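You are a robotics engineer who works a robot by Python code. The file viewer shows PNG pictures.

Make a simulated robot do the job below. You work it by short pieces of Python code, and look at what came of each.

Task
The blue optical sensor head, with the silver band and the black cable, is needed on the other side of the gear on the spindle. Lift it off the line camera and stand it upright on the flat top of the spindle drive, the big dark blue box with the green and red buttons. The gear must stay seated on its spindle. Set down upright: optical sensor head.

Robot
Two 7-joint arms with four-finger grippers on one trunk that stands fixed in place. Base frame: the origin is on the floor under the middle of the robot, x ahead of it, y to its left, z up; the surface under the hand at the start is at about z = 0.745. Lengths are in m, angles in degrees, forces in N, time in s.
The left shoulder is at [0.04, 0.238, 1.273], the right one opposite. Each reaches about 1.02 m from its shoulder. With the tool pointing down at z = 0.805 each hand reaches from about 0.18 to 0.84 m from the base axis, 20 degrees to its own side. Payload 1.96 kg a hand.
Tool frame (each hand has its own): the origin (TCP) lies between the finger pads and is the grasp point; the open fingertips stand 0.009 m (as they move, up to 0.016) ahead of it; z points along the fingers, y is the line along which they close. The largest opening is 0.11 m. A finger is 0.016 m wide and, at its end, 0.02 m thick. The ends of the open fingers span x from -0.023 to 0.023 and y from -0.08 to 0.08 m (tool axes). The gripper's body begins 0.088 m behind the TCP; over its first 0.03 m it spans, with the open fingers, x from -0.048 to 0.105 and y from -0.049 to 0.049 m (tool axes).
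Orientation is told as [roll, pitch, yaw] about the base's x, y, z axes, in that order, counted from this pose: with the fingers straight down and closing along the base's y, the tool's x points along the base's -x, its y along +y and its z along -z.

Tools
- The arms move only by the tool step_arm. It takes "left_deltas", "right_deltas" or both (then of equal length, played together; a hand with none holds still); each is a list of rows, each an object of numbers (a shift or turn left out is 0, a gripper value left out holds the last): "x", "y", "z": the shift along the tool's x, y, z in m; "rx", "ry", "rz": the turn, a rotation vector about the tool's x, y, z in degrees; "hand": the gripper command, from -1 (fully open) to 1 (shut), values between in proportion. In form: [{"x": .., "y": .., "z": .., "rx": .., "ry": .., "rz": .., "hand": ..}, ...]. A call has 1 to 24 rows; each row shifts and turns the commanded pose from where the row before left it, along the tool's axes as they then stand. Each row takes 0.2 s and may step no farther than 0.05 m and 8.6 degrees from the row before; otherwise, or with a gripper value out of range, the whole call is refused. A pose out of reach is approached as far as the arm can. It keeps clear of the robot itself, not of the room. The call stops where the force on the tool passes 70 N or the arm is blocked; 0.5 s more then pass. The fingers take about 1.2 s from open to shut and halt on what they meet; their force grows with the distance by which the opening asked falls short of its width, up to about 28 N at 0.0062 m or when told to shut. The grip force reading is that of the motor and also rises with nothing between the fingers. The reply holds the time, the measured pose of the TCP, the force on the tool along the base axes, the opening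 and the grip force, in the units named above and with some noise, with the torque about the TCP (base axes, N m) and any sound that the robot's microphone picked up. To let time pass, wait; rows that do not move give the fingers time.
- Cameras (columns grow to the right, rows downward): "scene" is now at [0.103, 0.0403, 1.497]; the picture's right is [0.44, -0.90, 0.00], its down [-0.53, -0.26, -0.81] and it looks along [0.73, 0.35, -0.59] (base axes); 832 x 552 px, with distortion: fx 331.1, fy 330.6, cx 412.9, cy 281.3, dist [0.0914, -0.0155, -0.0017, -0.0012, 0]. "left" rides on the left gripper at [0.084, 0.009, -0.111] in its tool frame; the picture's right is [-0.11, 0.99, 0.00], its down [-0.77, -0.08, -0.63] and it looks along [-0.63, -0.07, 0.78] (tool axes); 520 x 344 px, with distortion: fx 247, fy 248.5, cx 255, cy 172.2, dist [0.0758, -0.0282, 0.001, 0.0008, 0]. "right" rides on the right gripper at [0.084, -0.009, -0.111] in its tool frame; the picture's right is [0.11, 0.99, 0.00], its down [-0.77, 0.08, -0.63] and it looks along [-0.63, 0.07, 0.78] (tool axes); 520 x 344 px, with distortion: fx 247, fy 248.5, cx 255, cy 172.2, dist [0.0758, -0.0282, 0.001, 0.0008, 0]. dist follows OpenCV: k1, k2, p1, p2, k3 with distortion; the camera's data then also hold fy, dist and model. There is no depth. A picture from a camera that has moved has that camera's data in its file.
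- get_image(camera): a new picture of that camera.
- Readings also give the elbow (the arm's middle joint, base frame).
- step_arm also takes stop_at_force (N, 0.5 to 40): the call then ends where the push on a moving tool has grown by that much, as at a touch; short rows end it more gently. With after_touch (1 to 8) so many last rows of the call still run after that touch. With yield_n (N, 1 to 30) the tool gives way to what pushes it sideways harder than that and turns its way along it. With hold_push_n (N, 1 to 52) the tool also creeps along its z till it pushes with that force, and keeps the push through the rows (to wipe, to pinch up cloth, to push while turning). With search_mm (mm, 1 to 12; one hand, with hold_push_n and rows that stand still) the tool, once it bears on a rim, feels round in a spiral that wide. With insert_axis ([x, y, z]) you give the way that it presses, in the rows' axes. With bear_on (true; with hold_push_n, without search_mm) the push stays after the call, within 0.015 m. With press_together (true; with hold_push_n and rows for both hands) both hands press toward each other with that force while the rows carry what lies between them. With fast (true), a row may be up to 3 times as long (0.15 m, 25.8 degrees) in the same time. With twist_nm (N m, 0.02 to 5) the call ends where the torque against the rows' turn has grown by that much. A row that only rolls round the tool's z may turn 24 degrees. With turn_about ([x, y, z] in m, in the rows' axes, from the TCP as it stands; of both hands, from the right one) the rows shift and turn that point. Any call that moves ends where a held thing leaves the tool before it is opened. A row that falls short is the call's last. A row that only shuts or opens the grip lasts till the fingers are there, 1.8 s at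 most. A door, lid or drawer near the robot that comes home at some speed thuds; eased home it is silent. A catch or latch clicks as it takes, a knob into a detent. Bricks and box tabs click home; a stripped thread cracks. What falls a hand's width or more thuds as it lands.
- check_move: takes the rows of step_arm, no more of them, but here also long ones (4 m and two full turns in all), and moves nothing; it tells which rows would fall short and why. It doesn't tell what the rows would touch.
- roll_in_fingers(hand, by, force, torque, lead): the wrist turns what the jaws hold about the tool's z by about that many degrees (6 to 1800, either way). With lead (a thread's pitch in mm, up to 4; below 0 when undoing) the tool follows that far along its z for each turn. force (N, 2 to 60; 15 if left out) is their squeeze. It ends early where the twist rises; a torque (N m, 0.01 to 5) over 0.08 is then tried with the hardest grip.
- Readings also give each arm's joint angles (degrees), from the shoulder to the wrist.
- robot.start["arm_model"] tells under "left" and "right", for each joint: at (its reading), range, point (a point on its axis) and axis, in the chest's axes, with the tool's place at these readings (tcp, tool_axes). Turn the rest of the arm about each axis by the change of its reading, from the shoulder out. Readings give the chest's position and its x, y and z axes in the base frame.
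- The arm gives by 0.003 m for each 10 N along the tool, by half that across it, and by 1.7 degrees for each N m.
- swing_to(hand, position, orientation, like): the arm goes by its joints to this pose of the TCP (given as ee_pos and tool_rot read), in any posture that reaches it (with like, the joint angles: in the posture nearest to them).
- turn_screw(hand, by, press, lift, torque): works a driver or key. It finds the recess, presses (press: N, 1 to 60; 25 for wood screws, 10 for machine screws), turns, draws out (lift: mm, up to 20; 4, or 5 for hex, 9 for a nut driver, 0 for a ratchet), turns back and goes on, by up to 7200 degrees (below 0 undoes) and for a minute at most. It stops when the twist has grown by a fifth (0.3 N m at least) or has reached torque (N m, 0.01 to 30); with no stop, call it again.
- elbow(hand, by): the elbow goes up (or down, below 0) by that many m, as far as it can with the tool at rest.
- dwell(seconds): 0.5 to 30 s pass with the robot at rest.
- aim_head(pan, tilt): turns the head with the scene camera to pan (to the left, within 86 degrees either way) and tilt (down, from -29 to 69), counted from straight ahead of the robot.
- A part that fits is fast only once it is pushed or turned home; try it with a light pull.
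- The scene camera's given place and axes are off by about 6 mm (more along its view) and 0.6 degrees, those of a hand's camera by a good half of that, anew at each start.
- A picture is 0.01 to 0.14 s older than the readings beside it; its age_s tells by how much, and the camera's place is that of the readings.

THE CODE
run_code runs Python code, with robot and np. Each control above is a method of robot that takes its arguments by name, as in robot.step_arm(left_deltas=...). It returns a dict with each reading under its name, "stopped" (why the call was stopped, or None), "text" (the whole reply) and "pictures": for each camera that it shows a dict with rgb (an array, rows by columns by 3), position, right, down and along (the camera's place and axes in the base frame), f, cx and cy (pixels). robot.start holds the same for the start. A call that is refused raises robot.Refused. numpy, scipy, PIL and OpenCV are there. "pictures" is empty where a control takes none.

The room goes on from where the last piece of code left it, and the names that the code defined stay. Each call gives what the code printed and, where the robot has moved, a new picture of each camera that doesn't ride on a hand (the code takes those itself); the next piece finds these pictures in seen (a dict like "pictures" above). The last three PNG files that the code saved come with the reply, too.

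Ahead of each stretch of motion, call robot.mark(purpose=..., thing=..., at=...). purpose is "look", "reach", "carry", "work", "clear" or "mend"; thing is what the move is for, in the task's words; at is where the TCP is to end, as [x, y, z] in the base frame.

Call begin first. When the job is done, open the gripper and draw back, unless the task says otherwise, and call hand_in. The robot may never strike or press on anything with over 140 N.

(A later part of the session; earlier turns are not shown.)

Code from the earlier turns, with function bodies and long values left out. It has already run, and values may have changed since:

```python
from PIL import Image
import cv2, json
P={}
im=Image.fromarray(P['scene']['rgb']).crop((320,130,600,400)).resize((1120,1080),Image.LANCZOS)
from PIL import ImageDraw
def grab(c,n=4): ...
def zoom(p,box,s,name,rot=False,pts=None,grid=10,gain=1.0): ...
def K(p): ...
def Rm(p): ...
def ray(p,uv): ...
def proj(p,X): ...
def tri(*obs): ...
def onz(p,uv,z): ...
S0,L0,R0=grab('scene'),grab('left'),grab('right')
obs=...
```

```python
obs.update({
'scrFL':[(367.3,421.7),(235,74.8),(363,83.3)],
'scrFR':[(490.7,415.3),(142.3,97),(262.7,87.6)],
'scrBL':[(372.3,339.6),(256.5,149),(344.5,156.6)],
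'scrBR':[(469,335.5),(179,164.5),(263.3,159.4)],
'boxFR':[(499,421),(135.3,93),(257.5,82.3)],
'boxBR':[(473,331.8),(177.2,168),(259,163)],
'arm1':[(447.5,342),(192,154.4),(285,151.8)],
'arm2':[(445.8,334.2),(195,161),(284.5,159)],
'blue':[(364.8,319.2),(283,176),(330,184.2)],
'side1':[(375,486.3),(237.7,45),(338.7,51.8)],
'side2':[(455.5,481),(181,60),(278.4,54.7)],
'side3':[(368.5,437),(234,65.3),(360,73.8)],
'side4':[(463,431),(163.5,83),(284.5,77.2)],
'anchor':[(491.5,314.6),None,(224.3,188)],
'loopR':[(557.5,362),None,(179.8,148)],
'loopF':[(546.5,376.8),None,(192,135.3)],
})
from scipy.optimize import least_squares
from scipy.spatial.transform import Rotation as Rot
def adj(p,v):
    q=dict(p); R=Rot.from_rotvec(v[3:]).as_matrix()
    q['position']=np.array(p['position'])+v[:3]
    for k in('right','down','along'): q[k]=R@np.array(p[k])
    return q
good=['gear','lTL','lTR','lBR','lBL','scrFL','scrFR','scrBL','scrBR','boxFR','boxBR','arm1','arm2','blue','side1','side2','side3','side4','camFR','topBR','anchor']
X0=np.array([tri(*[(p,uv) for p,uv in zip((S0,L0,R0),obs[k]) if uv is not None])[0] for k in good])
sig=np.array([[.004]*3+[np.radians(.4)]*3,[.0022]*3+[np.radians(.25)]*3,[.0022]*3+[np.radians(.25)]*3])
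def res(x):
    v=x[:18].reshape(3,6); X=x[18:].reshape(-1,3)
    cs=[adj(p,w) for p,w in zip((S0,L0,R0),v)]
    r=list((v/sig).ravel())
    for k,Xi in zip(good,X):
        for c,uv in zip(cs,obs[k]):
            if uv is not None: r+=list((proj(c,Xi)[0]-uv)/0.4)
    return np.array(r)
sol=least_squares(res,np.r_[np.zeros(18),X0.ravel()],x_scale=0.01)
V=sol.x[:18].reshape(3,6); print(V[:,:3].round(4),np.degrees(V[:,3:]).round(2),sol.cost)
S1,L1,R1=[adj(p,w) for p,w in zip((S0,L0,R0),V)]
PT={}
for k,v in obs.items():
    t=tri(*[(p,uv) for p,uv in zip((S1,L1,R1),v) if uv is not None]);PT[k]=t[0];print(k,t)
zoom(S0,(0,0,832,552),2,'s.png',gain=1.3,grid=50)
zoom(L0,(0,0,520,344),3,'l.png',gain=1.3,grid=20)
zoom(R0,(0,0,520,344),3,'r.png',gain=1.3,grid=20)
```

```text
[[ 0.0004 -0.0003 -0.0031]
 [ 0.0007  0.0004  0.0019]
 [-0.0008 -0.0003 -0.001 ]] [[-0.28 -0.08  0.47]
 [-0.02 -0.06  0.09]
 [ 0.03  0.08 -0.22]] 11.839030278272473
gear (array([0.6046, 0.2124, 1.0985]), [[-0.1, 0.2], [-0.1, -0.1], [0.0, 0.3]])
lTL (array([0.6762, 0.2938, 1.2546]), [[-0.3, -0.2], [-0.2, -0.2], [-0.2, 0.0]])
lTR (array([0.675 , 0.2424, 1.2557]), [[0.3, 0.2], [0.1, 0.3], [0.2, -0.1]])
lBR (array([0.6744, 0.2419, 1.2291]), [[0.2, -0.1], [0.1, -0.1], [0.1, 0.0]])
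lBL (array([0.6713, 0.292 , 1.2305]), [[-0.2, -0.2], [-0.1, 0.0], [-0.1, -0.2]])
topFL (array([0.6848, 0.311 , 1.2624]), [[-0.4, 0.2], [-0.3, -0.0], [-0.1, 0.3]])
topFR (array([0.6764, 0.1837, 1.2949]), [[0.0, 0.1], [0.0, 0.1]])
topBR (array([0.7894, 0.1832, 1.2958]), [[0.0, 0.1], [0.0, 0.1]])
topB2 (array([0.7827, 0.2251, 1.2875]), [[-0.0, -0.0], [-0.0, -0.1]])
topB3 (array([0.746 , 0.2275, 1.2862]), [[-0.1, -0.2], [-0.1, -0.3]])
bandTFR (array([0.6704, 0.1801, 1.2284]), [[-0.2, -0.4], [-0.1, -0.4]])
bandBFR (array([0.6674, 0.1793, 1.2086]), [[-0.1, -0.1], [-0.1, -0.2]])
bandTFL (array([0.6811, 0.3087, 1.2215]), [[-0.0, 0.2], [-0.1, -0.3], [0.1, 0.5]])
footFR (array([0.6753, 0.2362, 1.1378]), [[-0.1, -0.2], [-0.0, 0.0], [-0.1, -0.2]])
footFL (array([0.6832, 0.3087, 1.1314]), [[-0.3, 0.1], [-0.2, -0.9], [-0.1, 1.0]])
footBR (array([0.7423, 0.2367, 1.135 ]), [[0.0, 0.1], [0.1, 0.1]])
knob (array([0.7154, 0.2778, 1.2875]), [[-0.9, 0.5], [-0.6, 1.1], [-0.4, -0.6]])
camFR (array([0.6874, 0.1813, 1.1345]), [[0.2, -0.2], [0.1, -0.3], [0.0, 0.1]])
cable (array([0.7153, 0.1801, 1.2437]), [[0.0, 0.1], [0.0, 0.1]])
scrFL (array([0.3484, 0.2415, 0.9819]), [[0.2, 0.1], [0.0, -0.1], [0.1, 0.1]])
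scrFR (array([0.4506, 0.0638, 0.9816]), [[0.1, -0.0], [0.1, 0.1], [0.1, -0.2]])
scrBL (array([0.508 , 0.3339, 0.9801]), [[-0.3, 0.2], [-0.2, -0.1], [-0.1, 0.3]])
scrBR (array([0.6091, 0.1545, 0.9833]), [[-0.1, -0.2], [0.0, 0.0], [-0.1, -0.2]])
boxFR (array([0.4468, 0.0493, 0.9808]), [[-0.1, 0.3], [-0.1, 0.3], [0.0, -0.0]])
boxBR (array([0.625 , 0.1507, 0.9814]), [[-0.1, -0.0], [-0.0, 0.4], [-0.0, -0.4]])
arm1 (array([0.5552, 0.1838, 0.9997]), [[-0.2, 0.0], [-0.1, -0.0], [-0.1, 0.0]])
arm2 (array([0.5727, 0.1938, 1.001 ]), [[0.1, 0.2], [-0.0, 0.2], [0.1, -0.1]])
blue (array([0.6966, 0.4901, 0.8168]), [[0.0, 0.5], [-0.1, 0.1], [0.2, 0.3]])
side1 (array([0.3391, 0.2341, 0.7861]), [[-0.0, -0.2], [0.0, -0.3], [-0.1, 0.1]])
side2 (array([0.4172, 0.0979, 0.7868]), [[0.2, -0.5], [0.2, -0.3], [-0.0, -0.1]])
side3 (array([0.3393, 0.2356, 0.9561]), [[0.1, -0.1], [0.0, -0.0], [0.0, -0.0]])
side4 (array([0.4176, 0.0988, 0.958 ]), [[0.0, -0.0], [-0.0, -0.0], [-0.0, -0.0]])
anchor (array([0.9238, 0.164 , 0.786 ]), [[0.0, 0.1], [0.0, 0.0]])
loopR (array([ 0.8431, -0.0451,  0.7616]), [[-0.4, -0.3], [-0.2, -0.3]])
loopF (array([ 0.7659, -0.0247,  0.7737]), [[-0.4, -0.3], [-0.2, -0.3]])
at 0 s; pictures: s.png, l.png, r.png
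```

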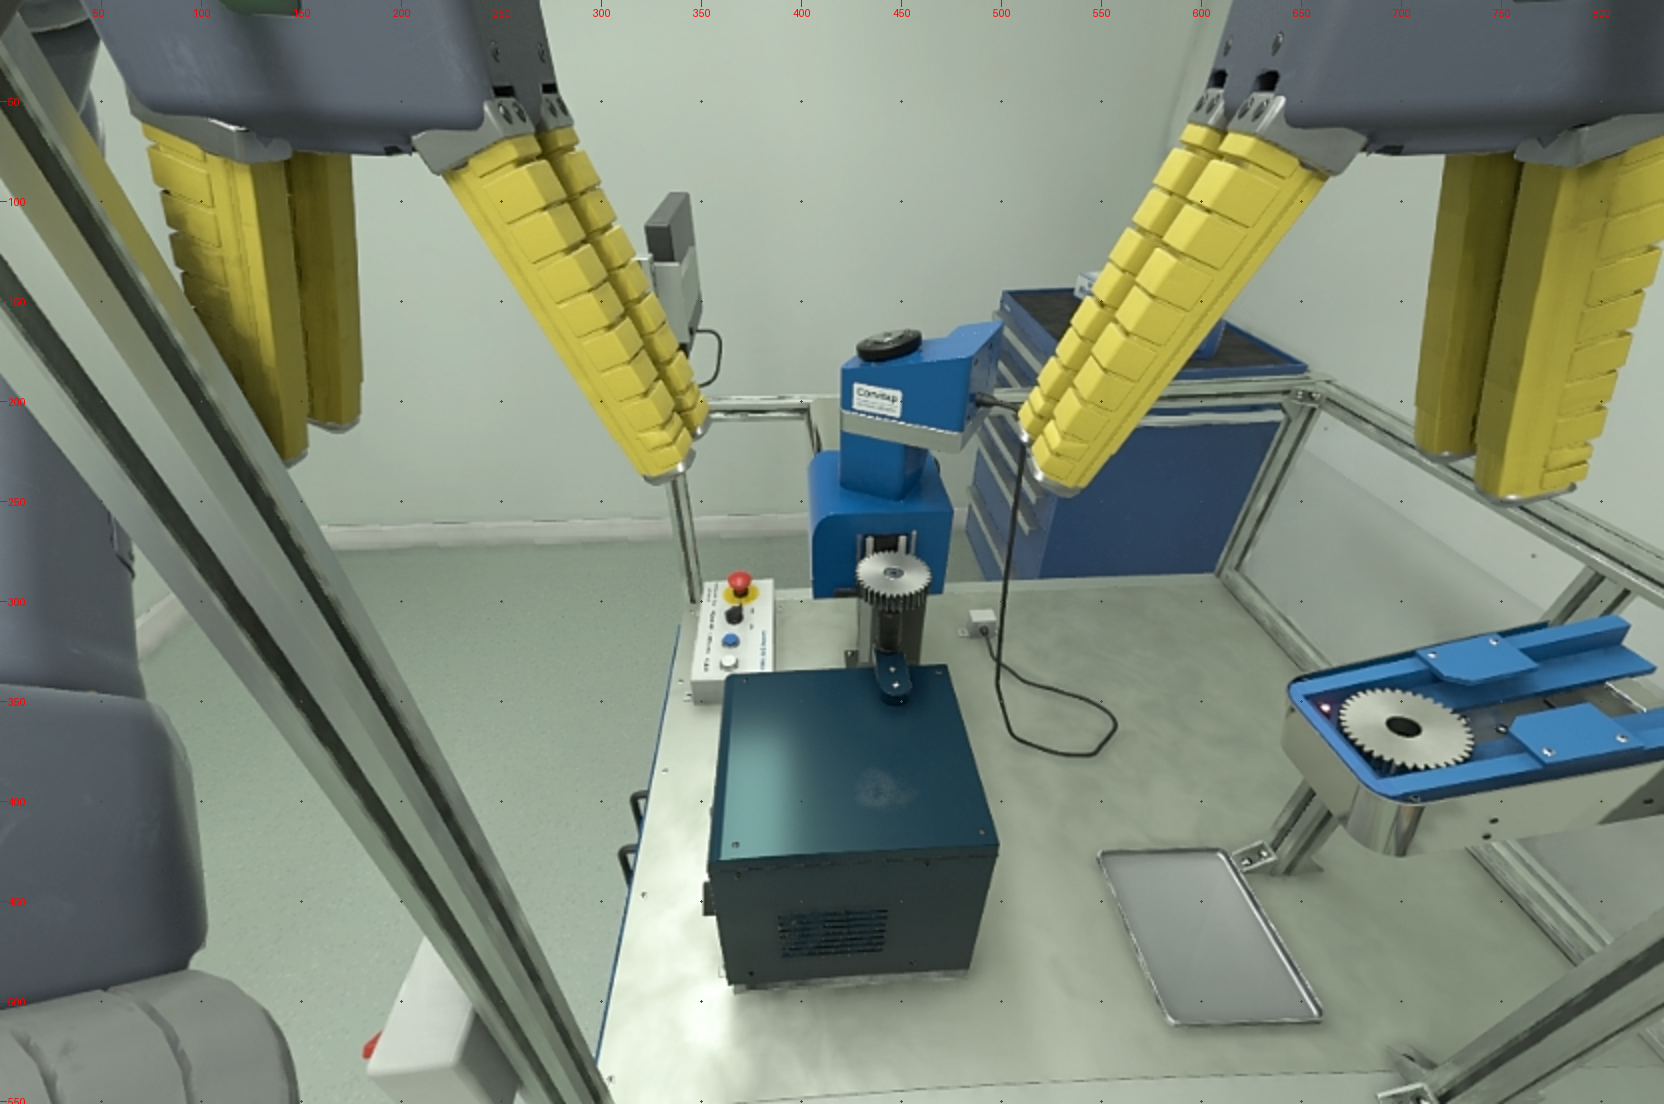

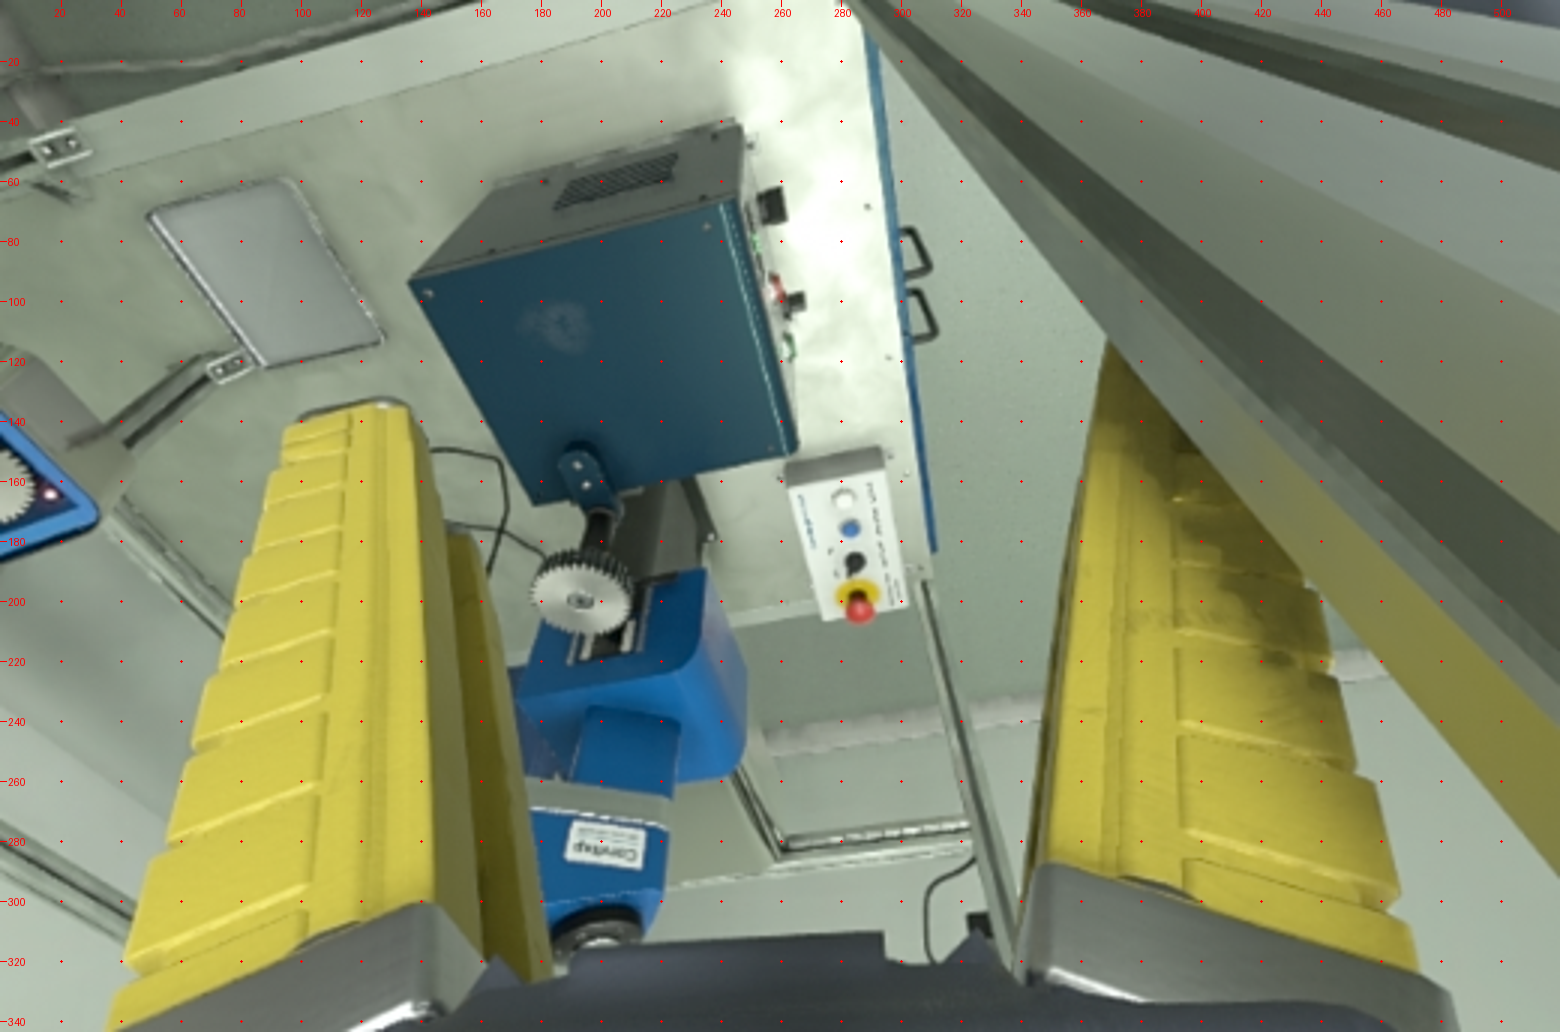

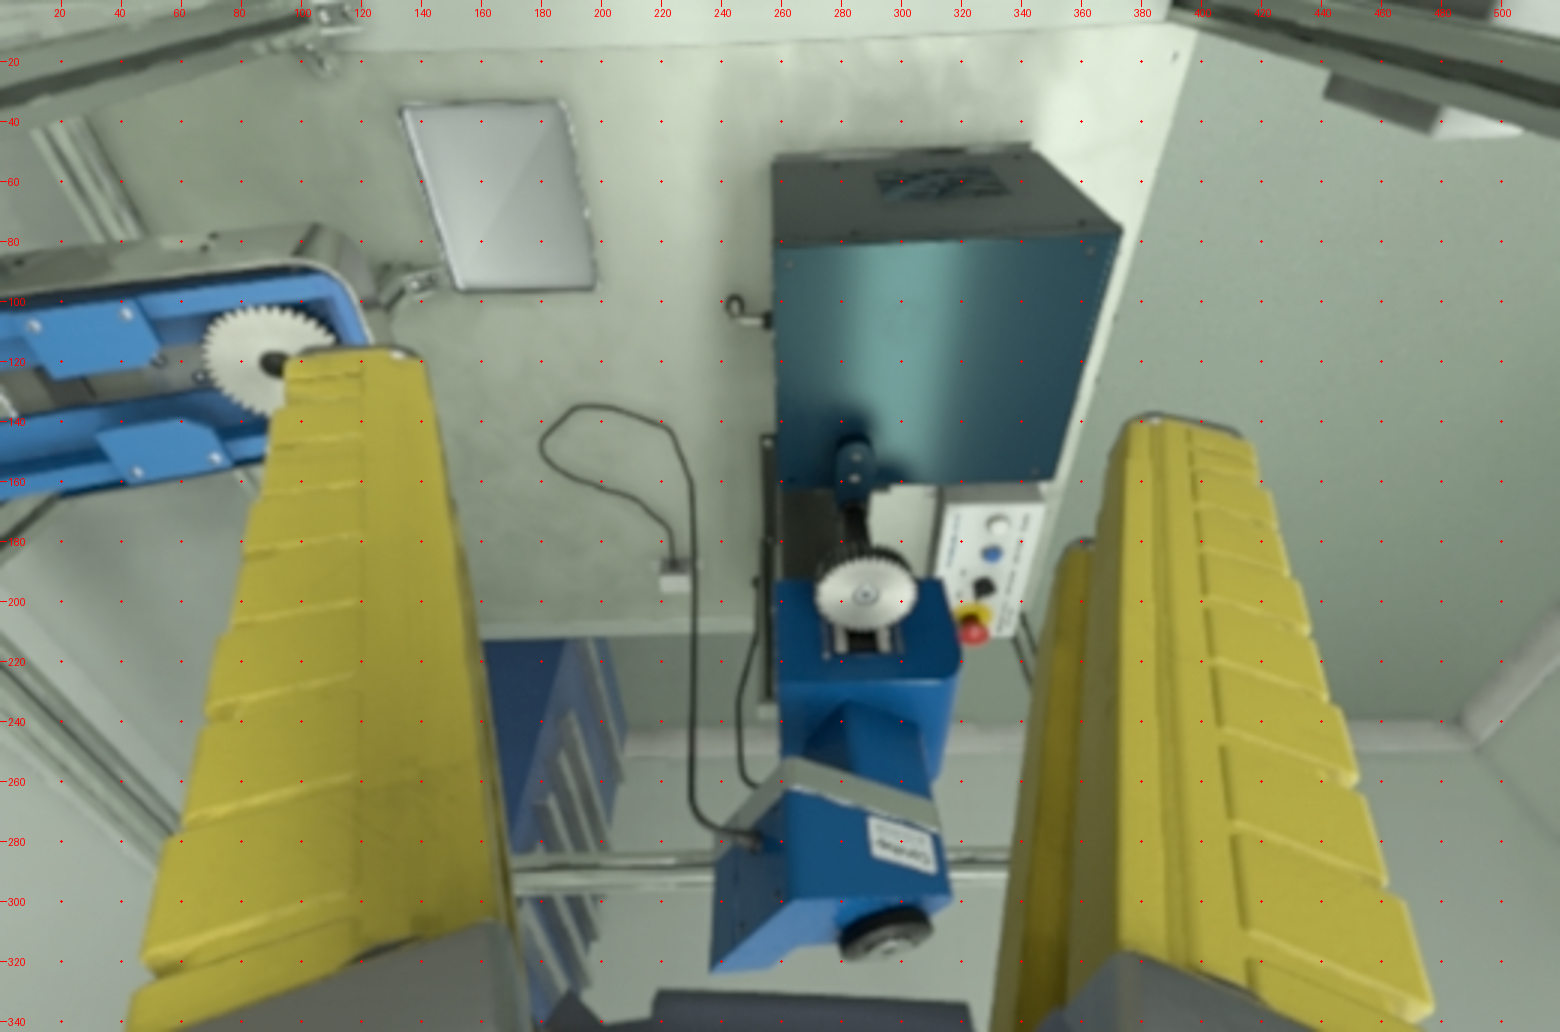

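```python
print('right bracket',tri((S1,(702,549)),(L1,(19,49)),(R1,(111,5))))
for p,uv in [(S1,(305,550)),(L1,(282,0)),(R1,(390,6)),(S1,(715,545)),(R1,(105,8))]:
    print(onz(p,uv,0.745))
def az(p,uv):
    o,d=ray(p,uv); return round(np.degrees(np.arctan2(d[1],d[0])),1), round(d[2]/np.hypot(d[0],d[1]),2)
print('left post S',[az(S1,uv) for uv in [(305,550),(160,245),(10,10),(0,190),(130,365),(262,550)]])
print('left post L',[az(L1,uv) for uv in [(285,3),(368,113),(519,290),(519,20)]])
print('left post R',[az(R1,uv) for uv in [(390,6),(519,37),(519,12)]])
print('right post S',[az(S1,uv) for uv in [(715,540),(831,455),(831,505)]])
print('right post R',[az(R1,uv) for uv in [(105,8),(0,37),(0,15)]])
print('back frame', tri((S1,(405,200)),(L1,(259,286))))
print('conveyor gear', tri((S1,(701.5,363)),(R1,(91,120.5))))
```

```text
right bracket (array([ 0.5176, -0.3024,  0.7784]), [[1.6, 0.4], [0.4, 0.1], [0.6, 0.1]])
[0.2148 0.3033 0.745 ]
[0.2232 0.316  0.745 ]
[0.2045 0.2931 0.745 ]
[ 0.5539 -0.3368  0.745 ]
[ 0.5422 -0.328   0.745 ]
left post S [(np.float64(67.1), np.float64(-2.62)), (np.float64(66.3), np.float64(-0.45)), (np.float64(67.6), np.float64(-0.0)), (np.float64(76.2), np.float64(-0.27)), (np.float64(76.7), np.float64(-0.76)), (np.float64(76.4), np.float64(-2.2))]
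left post L [(np.float64(62.0), np.float64(-7.27)), (np.float64(61.4), np.float64(-1.46)), (np.float64(62.4), np.float64(-0.35)), (np.float64(96.5), np.float64(-1.11))]
left post R [(np.float64(104.4), np.float64(-2.17)), (np.float64(105.6), np.float64(-1.06)), (np.float64(109.6), np.float64(-1.13))]
right post S [(np.float64(-39.5), np.float64(-1.26)), (np.float64(-39.2), np.float64(-0.77)), (np.float64(-42.5), np.float64(-0.88))]
right post R [(np.float64(-48.7), np.float64(-1.97)), (np.float64(-48.8), np.float64(-1.1)), (np.float64(-52.5), np.float64(-1.16))]
back frame (array([0.8926, 0.4549, 1.1236]), [[-0.3, 0.7], [-0.3, 0.8]])
conveyor gear (array([ 0.6262, -0.2017,  1.0746]), [[0.3, 0.2], [0.2, 0.1]])
at 0 s; pictures: none, as the robot has not moved
```

```python
R_ref=np.array([[-1,0,0],[0,1,0],[0,0,-1.]]).T
def toolR(rpy): return Rot.from_euler('xyz',rpy,degrees=True).as_matrix()@R_ref
st=robot.start
def ontool(p,uv,hand,xx,s=st):
    R=toolR(s[hand+'_tool_rot']);t=np.array(s[hand+'_ee_pos'])
    o,d=ray(p,uv);o=R.T@(o-t);d=R.T@d
    return (o+d*(xx-o[0])/d[0]).round(4)
for uv in [(137,135),(139,180),(141,240),(143,300),(95,142),(41,320),(368,115),(358,200),(348,287),(472,322)]:
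    print('L',uv,ontool(L0,uv,'left',0.023))
for uv in [(141,120),(150,180),(165,308),(95,120),(375,140),(372,316),(417,146)]:
    print('R',uv,ontool(R0,uv,'right',0.023))
for uv in [(322,238),(221,87),(343,229),(268,79),(153,223),(146,80)]:
    print('SL',uv,ontool(S1,uv,'left',0.023))
for uv in [(544,240),(663,88),(737,247),(758,83)]:
    print('SR',uv,ontool(S1,uv,'right',0.023))
zoom(S0,(50,0,370,260),4,'s.png',gain=1.2,grid=20)
zoom(S0,(500,0,832,260),4,'s2.png',gain=1.2,grid=20)
zoom(S0,(410,150,510,230),12,'s3.png',gain=1.6,grid=5)
```

```text
L (137, 135) [ 0.023  -0.0618  0.0052]
L (139, 180) [ 0.023  -0.0465 -0.0329]
L (141, 240) [ 0.023  -0.0346 -0.0627]
L (143, 300) [ 0.023  -0.0272 -0.0808]
L (95, 142) [ 0.023  -0.0824  0.0017]
L (41, 320) [ 0.023  -0.0513 -0.0838]
L (368, 115) [0.023  0.0565 0.0026]
L (358, 200) [ 0.023   0.0345 -0.0528]
L (348, 287) [ 0.023   0.0233 -0.0804]
L (472, 322) [ 0.023   0.0454 -0.0882]
R (141, 120) [ 0.023  -0.0565 -0.0061]
R (150, 180) [ 0.023  -0.0397 -0.0464]
R (165, 308) [ 0.023  -0.0231 -0.0872]
R (95, 120) [ 0.023  -0.0744 -0.0104]
R (375, 140) [ 0.023   0.0574 -0.0035]
R (372, 316) [ 0.023   0.0243 -0.0865]
R (417, 146) [ 0.023   0.0776 -0.0058]
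SL (322, 238) [ 0.023  -0.0653  0.0059]
SL (221, 87) [ 0.023  -0.0268 -0.0822]
SL (343, 229) [ 0.023  -0.0811 -0.0019]
SL (268, 79) [ 0.023  -0.053  -0.0869]
SL (153, 223) [0.023  0.0491 0.0008]
SL (146, 80) [ 0.023   0.0117 -0.0832]
SR (544, 240) [0.023  0.0626 0.0011]
SR (663, 88) [ 0.023   0.0282 -0.0839]
SR (737, 247) [ 0.023  -0.0515  0.0024]
SR (758, 83) [ 0.023  -0.0121 -0.0847]
at 0 s; pictures: s.png, s2.png, s3.png
```

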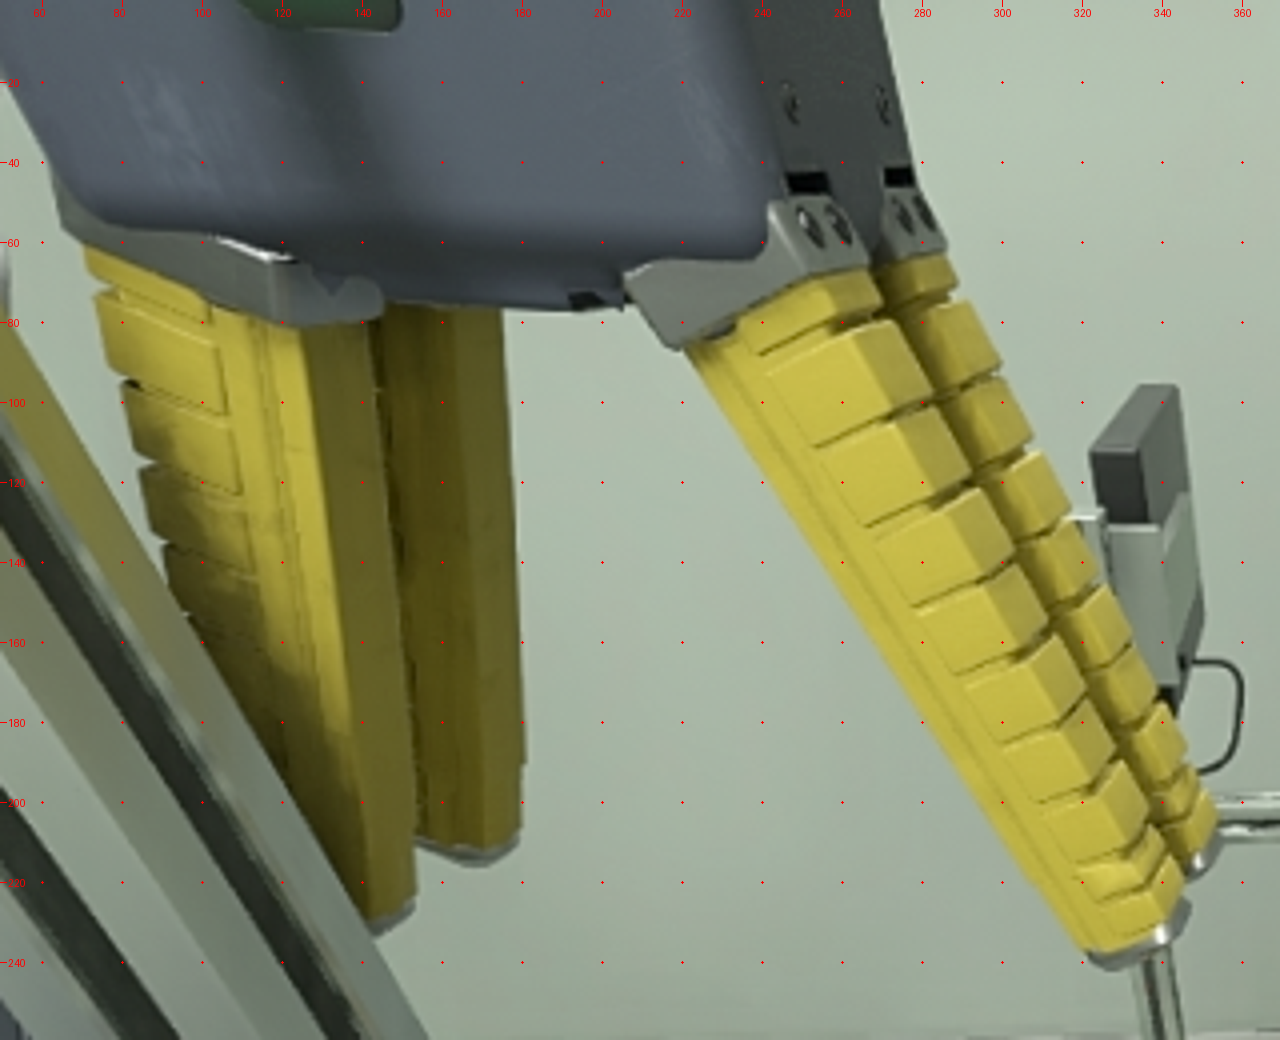

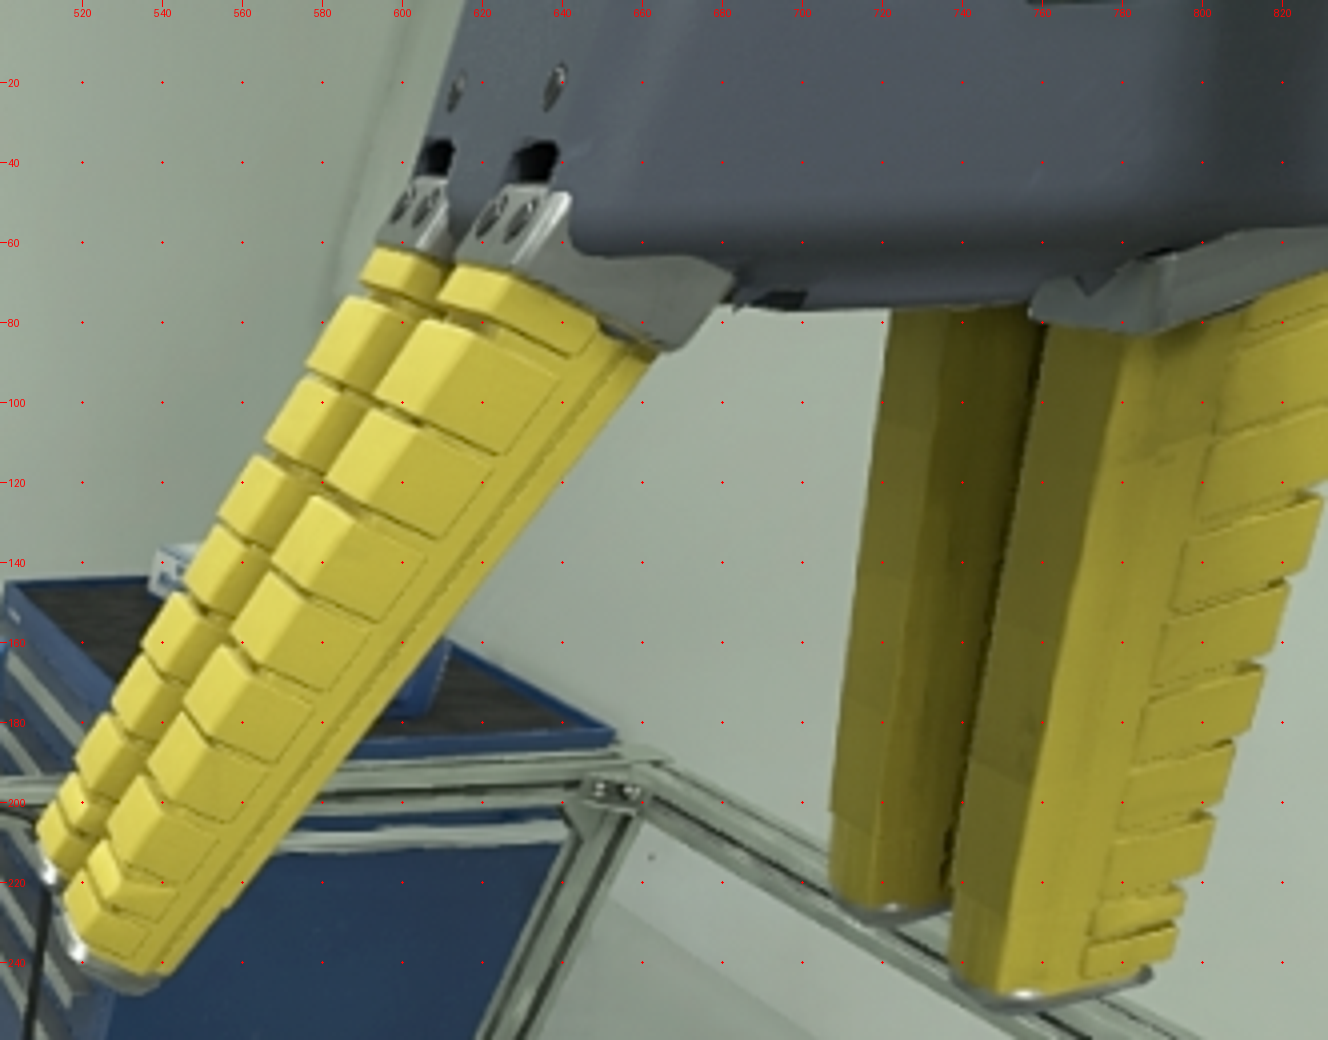

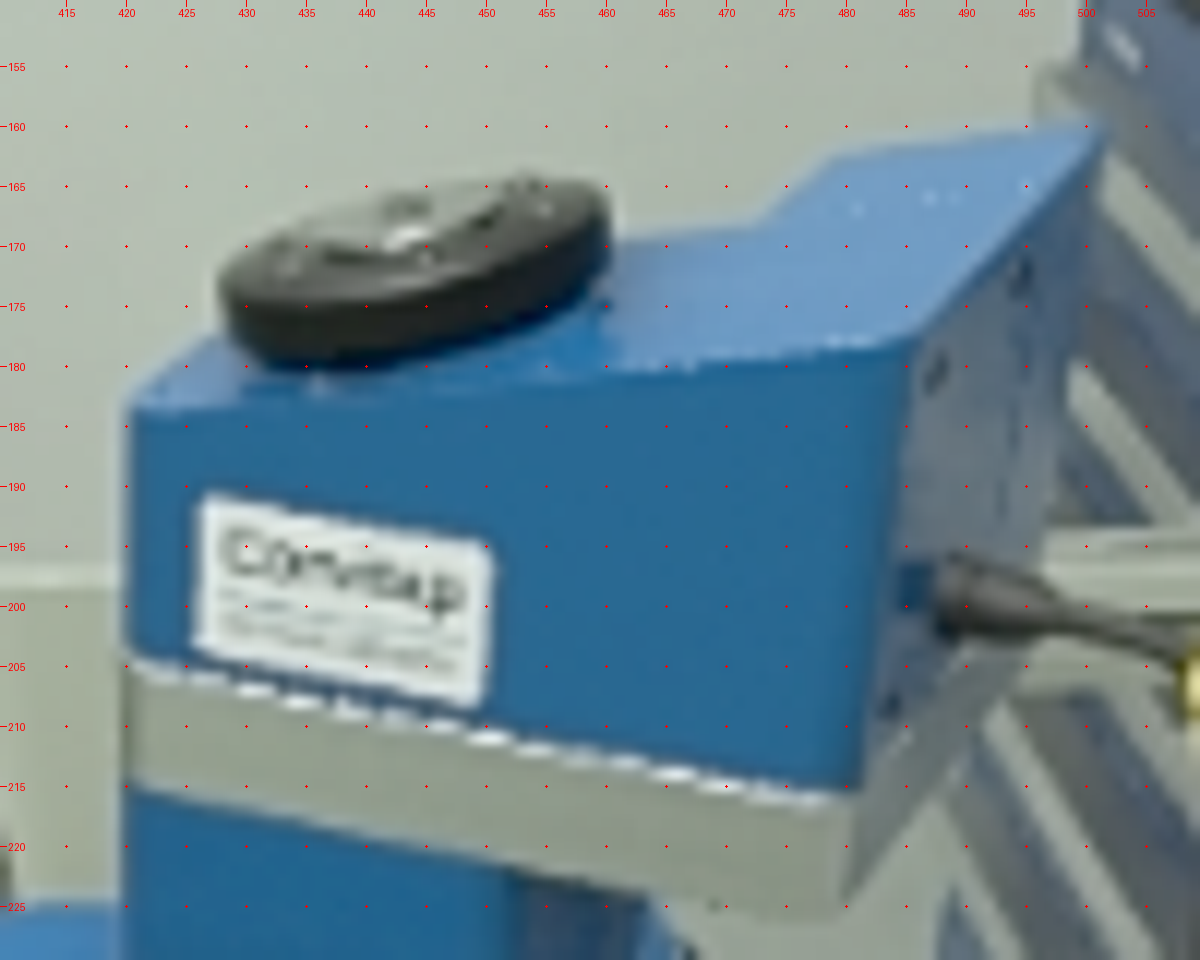

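```python
AM=robot.start['arm_model']['right']; CH=np.array(robot.start['chest position'])
q0=np.array(AM['at']); rng=np.array(AM['range'])
def fk(q):
    R=np.eye(3);t=np.zeros(3);pts=[]
    for i in range(7):
        p=np.array(AM['point'][i]);a=np.array(AM['axis'][i]);a=a/np.linalg.norm(a)
        pts.append(R@p+t+CH)
        Ri=Rot.from_rotvec(a*np.radians(q[i]-q0[i])).as_matrix()
        t=R@(p-Ri@p)+t;R=R@Ri
    return R@np.array(AM['tcp'])+t+CH, R@np.array(AM['tool_axes']).T, np.array(pts)
def ik(pos,Rt,qi,qref=None,w=1e-4,elb=None):
    qref=qi if qref is None else qref
    def f(q):
        p,R,pts=fk(q)
        r=[p-pos,0.3*Rot.from_matrix(R@Rt.T).as_rotvec(),w*np.radians(q-qref)]
        if elb is not None: r.append([0.05*(pts[3][2]-elb)])
        return np.concatenate(r)
    s=least_squares(f,np.clip(qi,rng[:,0]+1.1,rng[:,1]-1.1),bounds=(rng[:,0]+1,rng[:,1]-1),x_scale=50)
    return s.x,np.linalg.norm(s.fun[:6])
def level(yaw,pitch):
    y,a=np.radians([yaw,pitch]); z=np.array([np.cos(y)*np.cos(a),np.sin(y)*np.cos(a),-np.sin(a)])
    x=np.array([np.cos(y)*np.sin(a),np.sin(y)*np.sin(a),np.cos(a)]); return np.array([x,np.cross(z,x),z]).T
def rpy(R): return Rot.from_matrix(R@R_ref.T).as_euler('xyz',degrees=True)
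print('conveyor',[onz(S1,uv,1.075) for uv in [(645,342),(692,400),(831,385),(812,310)]])
rs=np.random.RandomState(0)
for name,pos,Rt in [('pre',[0.60,0.272,1.18],level(0,6)),('grasp',[0.69,0.272,1.17],level(0,6)),('place',[0.44,0.19,1.017],level(30,6))]:
    print(name,rpy(Rt).round(1))
    for e in [1.1,1.2,1.3,1.4]:
        found=[]
        for k in range(8):
            q,err=ik(np.array(pos),Rt,rs.uniform(rng[:,0],rng[:,1]) if k else q0,elb=e)
            if err<1e-3 and not any(np.abs(q-f).max()<5 for f in found):
                found.append(q);print(' ',e,q.round(0),fk(q)[2][3].round(3))
```

```text
conveyor [array([ 0.6376, -0.1301,  1.075 ]), array([ 0.5409, -0.1788,  1.075 ]), array([ 0.6596, -0.3472,  1.075 ]), array([ 0.8597, -0.3855,  1.075 ])]
pre [  0.  84. 180.]
  1.1 [ 63. -20. -77.  88. 109. 128.  25.] [ 0.404 -0.056  1.1  ]
  1.1 [  63.  -20.  -77.   88.   20. -128.  -64.] [ 0.404 -0.056  1.1  ]
  1.2 [  80.  -19.  -91.   88.   47. -136.  -39.] [ 0.442 -0.066  1.2  ]
  1.2 [ 80. -19. -91.  88. 125. 136.  39.] [ 0.442 -0.066  1.2  ]
  1.3 [  95.  -21. -105.   88.  148.  133.   60.] [ 0.441 -0.052  1.3  ]
  1.3 [  95.  -21. -105.   88.   65. -133.  -22.] [ 0.441 -0.052  1.3  ]
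  1.4 [ 100.  -22. -110.   88.   69. -129.  -19.] [ 0.434 -0.044  1.33 ]
  1.4 [ 100.  -22. -110.   88.  156.  129.   68.] [ 0.434 -0.044  1.331]
grasp [  0.  84. 180.]
  1.1 [ 63. -20. -70.  74. 120. 105.  38.] [ 0.404 -0.055  1.1  ]
  1.1 [  63.  -20.  -70.   74.    6. -105.  -76.] [ 0.404 -0.055  1.1  ]
  1.2 [  80.  -18.  -90.   74.   33. -113.  -53.] [ 0.444 -0.072  1.2  ]
  1.2 [ 80. -18. -90.  74. 139. 113.  53.] [ 0.444 -0.072  1.2  ]
  1.3 [  95.  -20. -110.   74.  162.  110.   74.] [ 0.443 -0.056  1.3  ]
  1.3 [  95.  -20. -110.   74.   53. -110.  -36.] [ 0.443 -0.056  1.3  ]
  1.4 [  96.  -21. -110.   75.  163.  109.   75.] [ 0.442 -0.054  1.304]
  1.4 [ 100.  -22. -115.   75.   58. -107.  -31.] [ 0.435 -0.045  1.328]
place [   0.   84. -150.]
  1.1 [  69.   -2. -115.  123.   20. -125.  -38.] [ 0.445 -0.197  1.1  ]
  1.2 [  83.  -10. -127.  123.   38. -136.  -11.] [ 0.465 -0.135  1.2  ]
  1.2 [  83.  -10. -127.  123.  116.  136.   67.] [ 0.465 -0.135  1.2  ]
  1.2 [-14. -22. -42. 123. 150.  46. -23.] [-0.032 -0.052  0.877]
  1.3 [  96.  -22. -138.  123.   55. -140.   15.] [ 0.442 -0.052  1.292]
  1.3 [  96.  -22. -138.  123.  127.  140.   87.] [ 0.442 -0.052  1.292]
  1.4 [  96.  -22. -138.  123.   55. -140.   15.] [ 0.442 -0.052  1.293]
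  1.4 [  96.  -22. -138.  123.  128.  140.   87.] [ 0.442 -0.052  1.293]
at 0 s; pictures: none, as the robot has not moved
```

```python
# head model fit: origin = front-left-bottom corner, yaw, dims
def headpts(m):
    x,y,z,yaw,wf,wb,d,d2,hb0,hb1,hl,hr,we=m
    R=Rot.from_euler('z',yaw,degrees=True).as_matrix()
    D={'footFL':(0,0,0),'footFR':(0,-wf,0),'footBR':(d,-wf,0),'footBL':(d,0,0),'bandBFL':(0,0,hb0),'bandBFR':(0,-wb,hb0),'bandTFR':(0,-wb,hb1),'bandTFL':(0,0,hb1),
       'topFL':(0,0,hl),'topFR':(0,-wb,hr),'topBR':(d2,-wb,hr),'topB2':(d2,-wb+we,hr-(hr-hl)*we/wb),'topB3':(d,-wb+we,hr-(hr-hl)*we/wb),'neckFR':(0,-wf,hb0)}
    return {k:R@np.array(v)+[x,y,z] for k,v in D.items()}
def r2(m):
    H=headpts(m);r=[]
    for k in H:
        if k in obs:
            for c,uv in zip((S1,L1,R1),obs[k]):
                if uv is not None: r+=list(proj(c,H[k])[0]-uv)
    return r
m=least_squares(r2,[.678,.31,1.134,0,.074,.13,.07,.113,.072,.092,.128,.16,.043]).x;print(m.round(4))
HP=np.array([[sx*.023,sy*.08,.01] for sx in(-1,1) for sy in(-1,1)]+[[x,sy*.05,z] for x in(-.05,.105) for sy in(-1,1) for z in(-.088,-.14)])
for pos,yw in [([0.60,0.265,1.19],4)]:
    qp,err=ik(np.array(pos),level(yw,6),np.array([80,-19,-91,88,47,-136,-39.]),elb=1.22);print(qp.round(1),err)
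    for s in np.linspace(0,1,21):
        p,R,pts=fk(q0+(qp-q0)*s);W=HP@R.T+p
        print(round(s,2),'tcp',p.round(3),'z',R[:,2].round(2),'elb',pts[3].round(2),'post',round(np.hypot(*(pts[3][:2]-[.53,-.33])),3),'bb',W.min(0).round(2),W.max(0).round(2))
```

```text
[ 0.6789  0.3077  1.1342 -0.2235  0.07    0.1239  0.0672  0.1112  0.0677
  0.0889  0.1312  0.1612  0.0441]
[  82.8  -15.8  -92.7   92.7   47.6 -132.   -39.7] 7.115826753701126e-09
0.0 tcp [ 0.365 -0.     1.386] z [-0.  0. -1.] elb [ 0.4  -0.33  1.52] post 0.134 bb [ 0.25 -0.09  1.38] [0.43 0.08 1.53]
0.05 tcp [0.364 0.042 1.371] z [-0.06  0.12 -0.99] elb [ 0.41 -0.32  1.51] post 0.123 bb [ 0.25 -0.06  1.35] [0.44 0.12 1.52]
0.1 tcp [0.357 0.086 1.36 ] z [-0.14  0.26 -0.96] elb [ 0.42 -0.31  1.5 ] post 0.115 bb [ 0.25 -0.04  1.33] [0.44 0.17 1.51]
0.15 tcp [0.347 0.13  1.356] z [-0.24  0.39 -0.89] elb [ 0.43 -0.29  1.48] post 0.109 bb [ 0.25 -0.01  1.31] [0.44 0.21 1.51]
0.2 tcp [0.336 0.173 1.358] z [-0.32  0.52 -0.79] elb [ 0.44 -0.28  1.47] post 0.106 bb [0.26 0.02 1.3 ] [0.44 0.25 1.51]
0.25 tcp [0.328 0.214 1.367] z [-0.39  0.64 -0.66] elb [ 0.44 -0.27  1.45] post 0.105 bb [0.26 0.05 1.3 ] [0.44 0.28 1.51]
0.3 tcp [0.326 0.251 1.381] z [-0.43  0.74 -0.51] elb [ 0.45 -0.26  1.44] post 0.108 bb [0.27 0.08 1.3 ] [0.43 0.31 1.52]
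0.35 tcp [0.331 0.285 1.398] z [-0.43  0.83 -0.35] elb [ 0.46 -0.24  1.42] post 0.112 bb [0.27 0.11 1.32] [0.45 0.34 1.53]
0.4 tcp [0.345 0.315 1.414] z [-0.38  0.91 -0.18] elb [ 0.46 -0.23  1.41] post 0.119 bb [0.27 0.14 1.33] [0.46 0.36 1.53]
0.45 tcp [0.368 0.339 1.427] z [-0.29  0.96 -0.03] elb [ 0.47 -0.22  1.39] post 0.127 bb [0.29 0.17 1.35] [0.48 0.37 1.54]
0.5 tcp [0.399 0.358 1.434] z [-0.17  0.98  0.1 ] elb [ 0.47 -0.21  1.38] post 0.137 bb [0.31 0.2  1.35] [0.49 0.38 1.54]
0.55 tcp [0.435 0.371 1.433] z [-0.01  0.98  0.18] elb [ 0.47 -0.2   1.36] post 0.147 bb [0.34 0.21 1.34] [0.51 0.39 1.53]
0.6 tcp [0.473 0.377 1.423] z [0.17 0.96 0.23] elb [ 0.47 -0.18  1.35] post 0.158 bb [0.36 0.22 1.33] [0.56 0.41 1.52]
0.65 tcp [0.511 0.378 1.403] z [0.35 0.91 0.24] elb [ 0.47 -0.17  1.33] post 0.169 bb [0.39 0.22 1.31] [0.59 0.42 1.49]
0.7 tcp [0.545 0.372 1.376] z [0.52 0.83 0.21] elb [ 0.47 -0.16  1.31] post 0.181 bb [0.41 0.22 1.29] [0.62 0.43 1.46]
0.75 tcp [0.574 0.36  1.343] z [0.67 0.73 0.16] elb [ 0.47 -0.15  1.3 ] post 0.193 bb [0.43 0.21 1.27] [0.64 0.42 1.43]
0.8 tcp [0.595 0.344 1.307] z [0.79 0.6  0.09] elb [ 0.47 -0.13  1.28] post 0.205 bb [0.45 0.21 1.24] [0.65 0.42 1.41]
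0.85 tcp [0.607 0.324 1.271] z [0.88 0.47 0.01] elb [ 0.47 -0.12  1.27] post 0.217 bb [0.46 0.2  1.21] [0.65 0.4  1.38]
0.9 tcp [0.611 0.303 1.238] z [ 0.94  0.33 -0.05] elb [ 0.46 -0.11  1.25] post 0.23 bb [0.46 0.2  1.19] [0.65 0.38 1.35]
0.95 tcp [0.608 0.283 1.211] z [ 0.98  0.19 -0.09] elb [ 0.46 -0.1   1.23] post 0.242 bb [0.46 0.2  1.17] [0.64 0.36 1.33]
1.0 tcp [0.6   0.265 1.19 ] z [ 0.99  0.07 -0.1 ] elb [ 0.45 -0.09  1.22] post 0.255 bb [0.45 0.19 1.15] [0.62 0.35 1.31]
at 0 s; pictures: none, as the robot has not moved
```

```python
def segd(P,a,b):
    a=np.array(a);b=np.array(b);t=np.clip((P-a)@(b-a)/((b-a)@(b-a)),0,1);return np.linalg.norm(P-a-np.outer(t,b-a),axis=1)
def boxd(P,lo,hi): return np.linalg.norm(np.maximum(0,np.maximum(np.array(lo)-P,P-np.array(hi))),axis=1)
HP=np.array([[sx*.023,sy*y,z] for sx in(-1,1) for sy in(-1,1) for y,z in((.08,.01),(.065,-.04))]+[[x,sy*.05,z] for x in(-.05,0.03,.11) for sy in(-1,0,1) for z in(-.088,-.13,-.17)])
LR=toolR(st['left_tool_rot']);LT=np.array(st['left_ee_pos'])
def clear(q):
    p,R,pts=fk(q);W=HP@R.T+p
    arm=np.array([pts[3]+(pts[5]-pts[3])*t for t in np.linspace(0,1,6)]+[pts[4]])
    P=np.vstack([W,arm]);rad=np.r_[np.zeros(len(W)),np.full(len(arm),.06)]
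    dl=min((segd(P,LT+LR@[0,s*.07,0],LT+LR@[0,s*.035,-.088])-rad-.026).min() for s in(-1,1))
    dl=min(dl,(segd(P,LT+LR@[0,0,-.12],LT+LR@[0,0,-.25])-rad-.07).min())
    dp=(segd(P,[.53,-.33,.7],[.53,-.33,2])-rad-.025).min()
    dh=(boxd(P,[.675,.13,.7],[.82,.33,1.3])-rad).min()
    dg=(segd(P,[.605,.212,.9],[.605,.212,1.08])-rad-.04).min()
    return np.array([dl,dp,dh,dg]),p
def evalpath(qs,n=11):
    C=[];dev=0;L=0
    for a,b in zip(qs[:-1],qs[1:]):
        o=[clear(a+(b-a)*s) for s in np.linspace(0,1,n)];P=np.array([x[1] for x in o]);C+=[x[0] for x in o]
        dev=max(dev,segd(P,P[0],P[-1]).max());L+=np.linalg.norm(np.diff(P,axis=0),axis=1).sum()
    return np.min(C,0).round(3),round(dev,3),round(L,3)
PRE=np.array([0.61,0.272,1.18]);RG=level(0,6)
qp,err=ik(PRE,RG,np.array([80,-19,-91,88,47,-136,-39.]),elb=1.21);print(qp.round(1),err)
for qm in [[100,-8,-85,88,-10,-30,-85],[100,-8,-88,82,-10,-30,-85],[98,-10,-88,78,-10,-30,-85],[100,-12,-92,76,-10,-30,-85],[102,-8,-95,78,-20,-30,-75],[102,-8,-95,78,-40,-30,-70],[105,-8,-100,78,-20,-30,-75]]:
    qm=np.array(qm,float);p,R,pts=fk(qm);print(qm,p.round(3),pts[3].round(3),evalpath([q0,qm,qp]))
```

```text
[  81.2  -18.4  -92.6   86.9   47.3 -133.5  -38.7] 1.0239290298481897e-08
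[100.  -8. -85.  88. -10. -30. -85.] [0.522 0.41  1.441] [ 0.466 -0.144  1.352] (array([-0.015,  0.027,  0.   ,  0.04 ]), np.float64(0.119), np.float64(0.876))
[100.  -8. -88.  82. -10. -30. -85.] [0.584 0.403 1.421] [ 0.466 -0.144  1.35 ] (array([-0.001,  0.027,  0.   ,  0.04 ]), np.float64(0.127), np.float64(0.861))
[ 98. -10. -88.  78. -10. -30. -85.] [0.604 0.413 1.403] [ 0.465 -0.129  1.335] (array([0.003, 0.027, 0.   , 0.04 ]), np.float64(0.13), np.float64(0.865))
[100. -12. -92.  76. -10. -30. -85.] [0.602 0.43  1.385] [ 0.459 -0.114  1.347] (array([0.  , 0.03, 0.  , 0.04]), np.float64(0.123), np.float64(0.861))
[102.  -8. -95.  78. -20. -30. -75.] [0.619 0.396 1.396] [ 0.464 -0.144  1.361] (array([0.018, 0.028, 0.   , 0.04 ]), np.float64(0.114), np.float64(0.823))
[102.  -8. -95.  78. -40. -30. -70.] [0.593 0.4   1.418] [ 0.464 -0.144  1.361] (array([0.028, 0.028, 0.   , 0.04 ]), np.float64(0.086), np.float64(0.813))
[ 105.   -8. -100.   78.  -20.  -30.  -75.] [0.625 0.394 1.38 ] [ 0.46  -0.145  1.381] (array([0.023, 0.031, 0.   , 0.04 ]), np.float64(0.11), np.float64(0.802))
at 0 s; pictures: none, as the robot has not moved
```

```python
from scipy.optimize import minimize
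import time
PRE=np.array([0.585,0.272,1.185])
qp,err=ik(PRE,RG,qp,elb=1.22);print(qp.round(1),err)
def cost(qm):
    C=[];L=0
    for a,b in((q0,qm),(qm,qp)):
        o=[clear(a+(b-a)*s) for s in np.linspace(0,1,8)];P=np.array([x[1] for x in o]);C+=[x[0] for x in o];L+=np.linalg.norm(np.diff(P,axis=0),axis=1).sum()
    C=np.min(C,0)
    return L+300*(np.maximum(0,np.array([.055,.048,.055,.04])-C)**2).sum()*3+0.001*(np.abs(qm-q0)+np.abs(qm-qp)).sum()+0.01*max(0,-20-qm[1])**2
t0=time.time()
for q6 in(25,-25):
    f=lambda v:cost(np.r_[v[:5],q6,v[5]])
    s=minimize(f,[108,-12,-100,80,-50,-70],method='Nelder-Mead',options=dict(maxfev=500))
    qm=np.r_[s.x[:5],q6,s.x[5]];p,R,pts=fk(qm);print(qm.round(1),round(s.fun,3),p.round(3),pts[3].round(3),evalpath([q0,qm,qp],21),time.time()-t0)
```

```text
[  82.7  -19.1  -93.7   90.2   54.6 -141.   -31.9] 2.590780671212334e-08
[ 128.9    7.2 -124.1  124.   -11.6   25.  -119.6] 1.493 [0.315 0.128 1.152] [ 0.395 -0.267  1.538] (array([0.05 , 0.048, 0.049, 0.044]), np.float64(0.099), np.float64(0.721)) 1.7270879745483398
[ 123.8   -3.3 -140.   114.   -47.3  -25.   -93.1] 1.51 [0.482 0.199 1.094] [ 0.419 -0.192  1.498] (array([0.067, 0.044, 0.052, 0.044]), np.float64(0.098), np.float64(0.736)) 3.432002305984497
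at 0 s; pictures: none, as the robot has not moved
```

```python
def cost(qm):
    C=[];L=0;zmin=9
    for a,b in((q0,qm),(qm,qp)):
        o=[clear(a+(b-a)*s) for s in np.linspace(0,1,9)];P=np.array([x[1] for x in o]);C+=[x[0] for x in o];L+=np.linalg.norm(np.diff(P,axis=0),axis=1).sum();zmin=min(zmin,P[:,2].min())
    C=np.min(C,0)
    return L+900*(np.maximum(0,np.array([.06,.048,.06,.04])-C)**2).sum()+0.001*(np.abs(qm-q0)+np.abs(qm-qp)).sum()+0.01*max(0,-20-qm[1])**2+300*max(0,1.185-zmin)**2
t0=time.time();cands=[]
for q6 in(50,25,-25,-50):
  for x0 in([108,-15,-100,85,-50,-70],[115,-15,-115,95,-60,-90],[112,-18,-110,90,-20,-110]):
    f=lambda v:cost(np.r_[v[:5],q6,v[5]])
    s=minimize(f,x0,method='Nelder-Mead',options=dict(maxfev=500))
    qm=np.r_[s.x[:5],q6,s.x[5]];p,R,pts=fk(qm);cands.append(qm);print(qm.round(1),round(s.fun,3),p.round(3),pts[3].round(3),evalpath([q0,qm,qp],21))
```

```text
[ 149.8   -5.4 -137.5  109.1  -89.6   50.   -86.4] 1.86 [0.58  0.022 1.247] [ 0.281 -0.175  1.641] (array([0.051, 0.049, 0.051, 0.044]), np.float64(0.202), np.float64(1.024))
[ 141.8   -2.4 -128.4  105.6 -103.2   50.   -76.1] 2.029 [0.596 0.097 1.249] [ 0.328 -0.194  1.608] (array([0.046, 0.049, 0.045, 0.044]), np.float64(0.224), np.float64(1.003))
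[ 110.2  -19.1 -105.7   87.2  -19.8   50.  -105. ] 5.488 [0.243 0.369 1.172] [ 0.425 -0.064  1.406] (array([-0.02 ,  0.039,  0.058,  0.035]), np.float64(0.171), np.float64(0.99))
[ 134.5   -9.1 -129.5   89.3  -64.9   25.   -81.5] 3.14 [0.603 0.234 1.225] [ 0.363 -0.144  1.562] (array([0.029, 0.049, 0.026, 0.042]), np.float64(0.189), np.float64(0.844))
[ 166.2   -0.9 -141.2  103.7  -73.    25.  -130.7] 1.903 [0.593 0.065 1.453] [ 0.17  -0.211  1.697] (array([0.052, 0.049, 0.036, 0.044]), np.float64(0.208), np.float64(0.906))
[ 127.9  -17.7 -120.7   90.    -0.2   25.  -110.1] 5.595 [0.392 0.367 1.177] [ 0.376 -0.077  1.514] (array([-0.017,  0.047,  0.051,  0.042]), np.float64(0.124), np.float64(0.822))
[ 131.   -17.4 -125.    72.1  -53.5  -25.   -41.2] 3.476 [0.587 0.427 1.419] [ 0.365 -0.08   1.531] (array([0.023, 0.048, 0.014, 0.044]), np.float64(0.073), np.float64(0.858))
[ 126.9    0.6 -127.9  118.9  -43.9  -25.  -153.9] 1.456 [0.42  0.241 1.192] [ 0.406 -0.217  1.524] (array([0.058, 0.046, 0.056, 0.044]), np.float64(0.127), np.float64(0.681))
[ 101.6  -17.7 -104.5   87.4  -22.2  -25.  -126.8] 5.61 [0.426 0.483 1.244] [ 0.445 -0.074  1.349] (array([-0.022,  0.034,  0.05 ,  0.044]), np.float64(0.073), np.float64(0.853))
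[ 135.2    3.3 -140.1  108.6  -77.4  -50.  -144.5] 1.494 [0.492 0.2   1.297] [ 0.369 -0.243  1.571] (array([0.077, 0.049, 0.05 , 0.044]), np.float64(0.134), np.float64(0.7))
[ 126.8    1.  -134.3  119.3  -39.4  -50.  -145. ] 1.396 [0.463 0.229 1.229] [ 0.408 -0.223  1.521] (array([0.057, 0.046, 0.058, 0.044]), np.float64(0.103), np.float64(0.629))
[ 144.4  -22.4 -140.9   86.1  -18.   -50.  -198.4] 2.911 [0.591 0.374 1.424] [ 0.294 -0.051  1.585] (array([0.023, 0.049, 0.048, 0.044]), np.float64(0.141), np.float64(0.844))
at 0 s; pictures: none, as the robot has not moved
```

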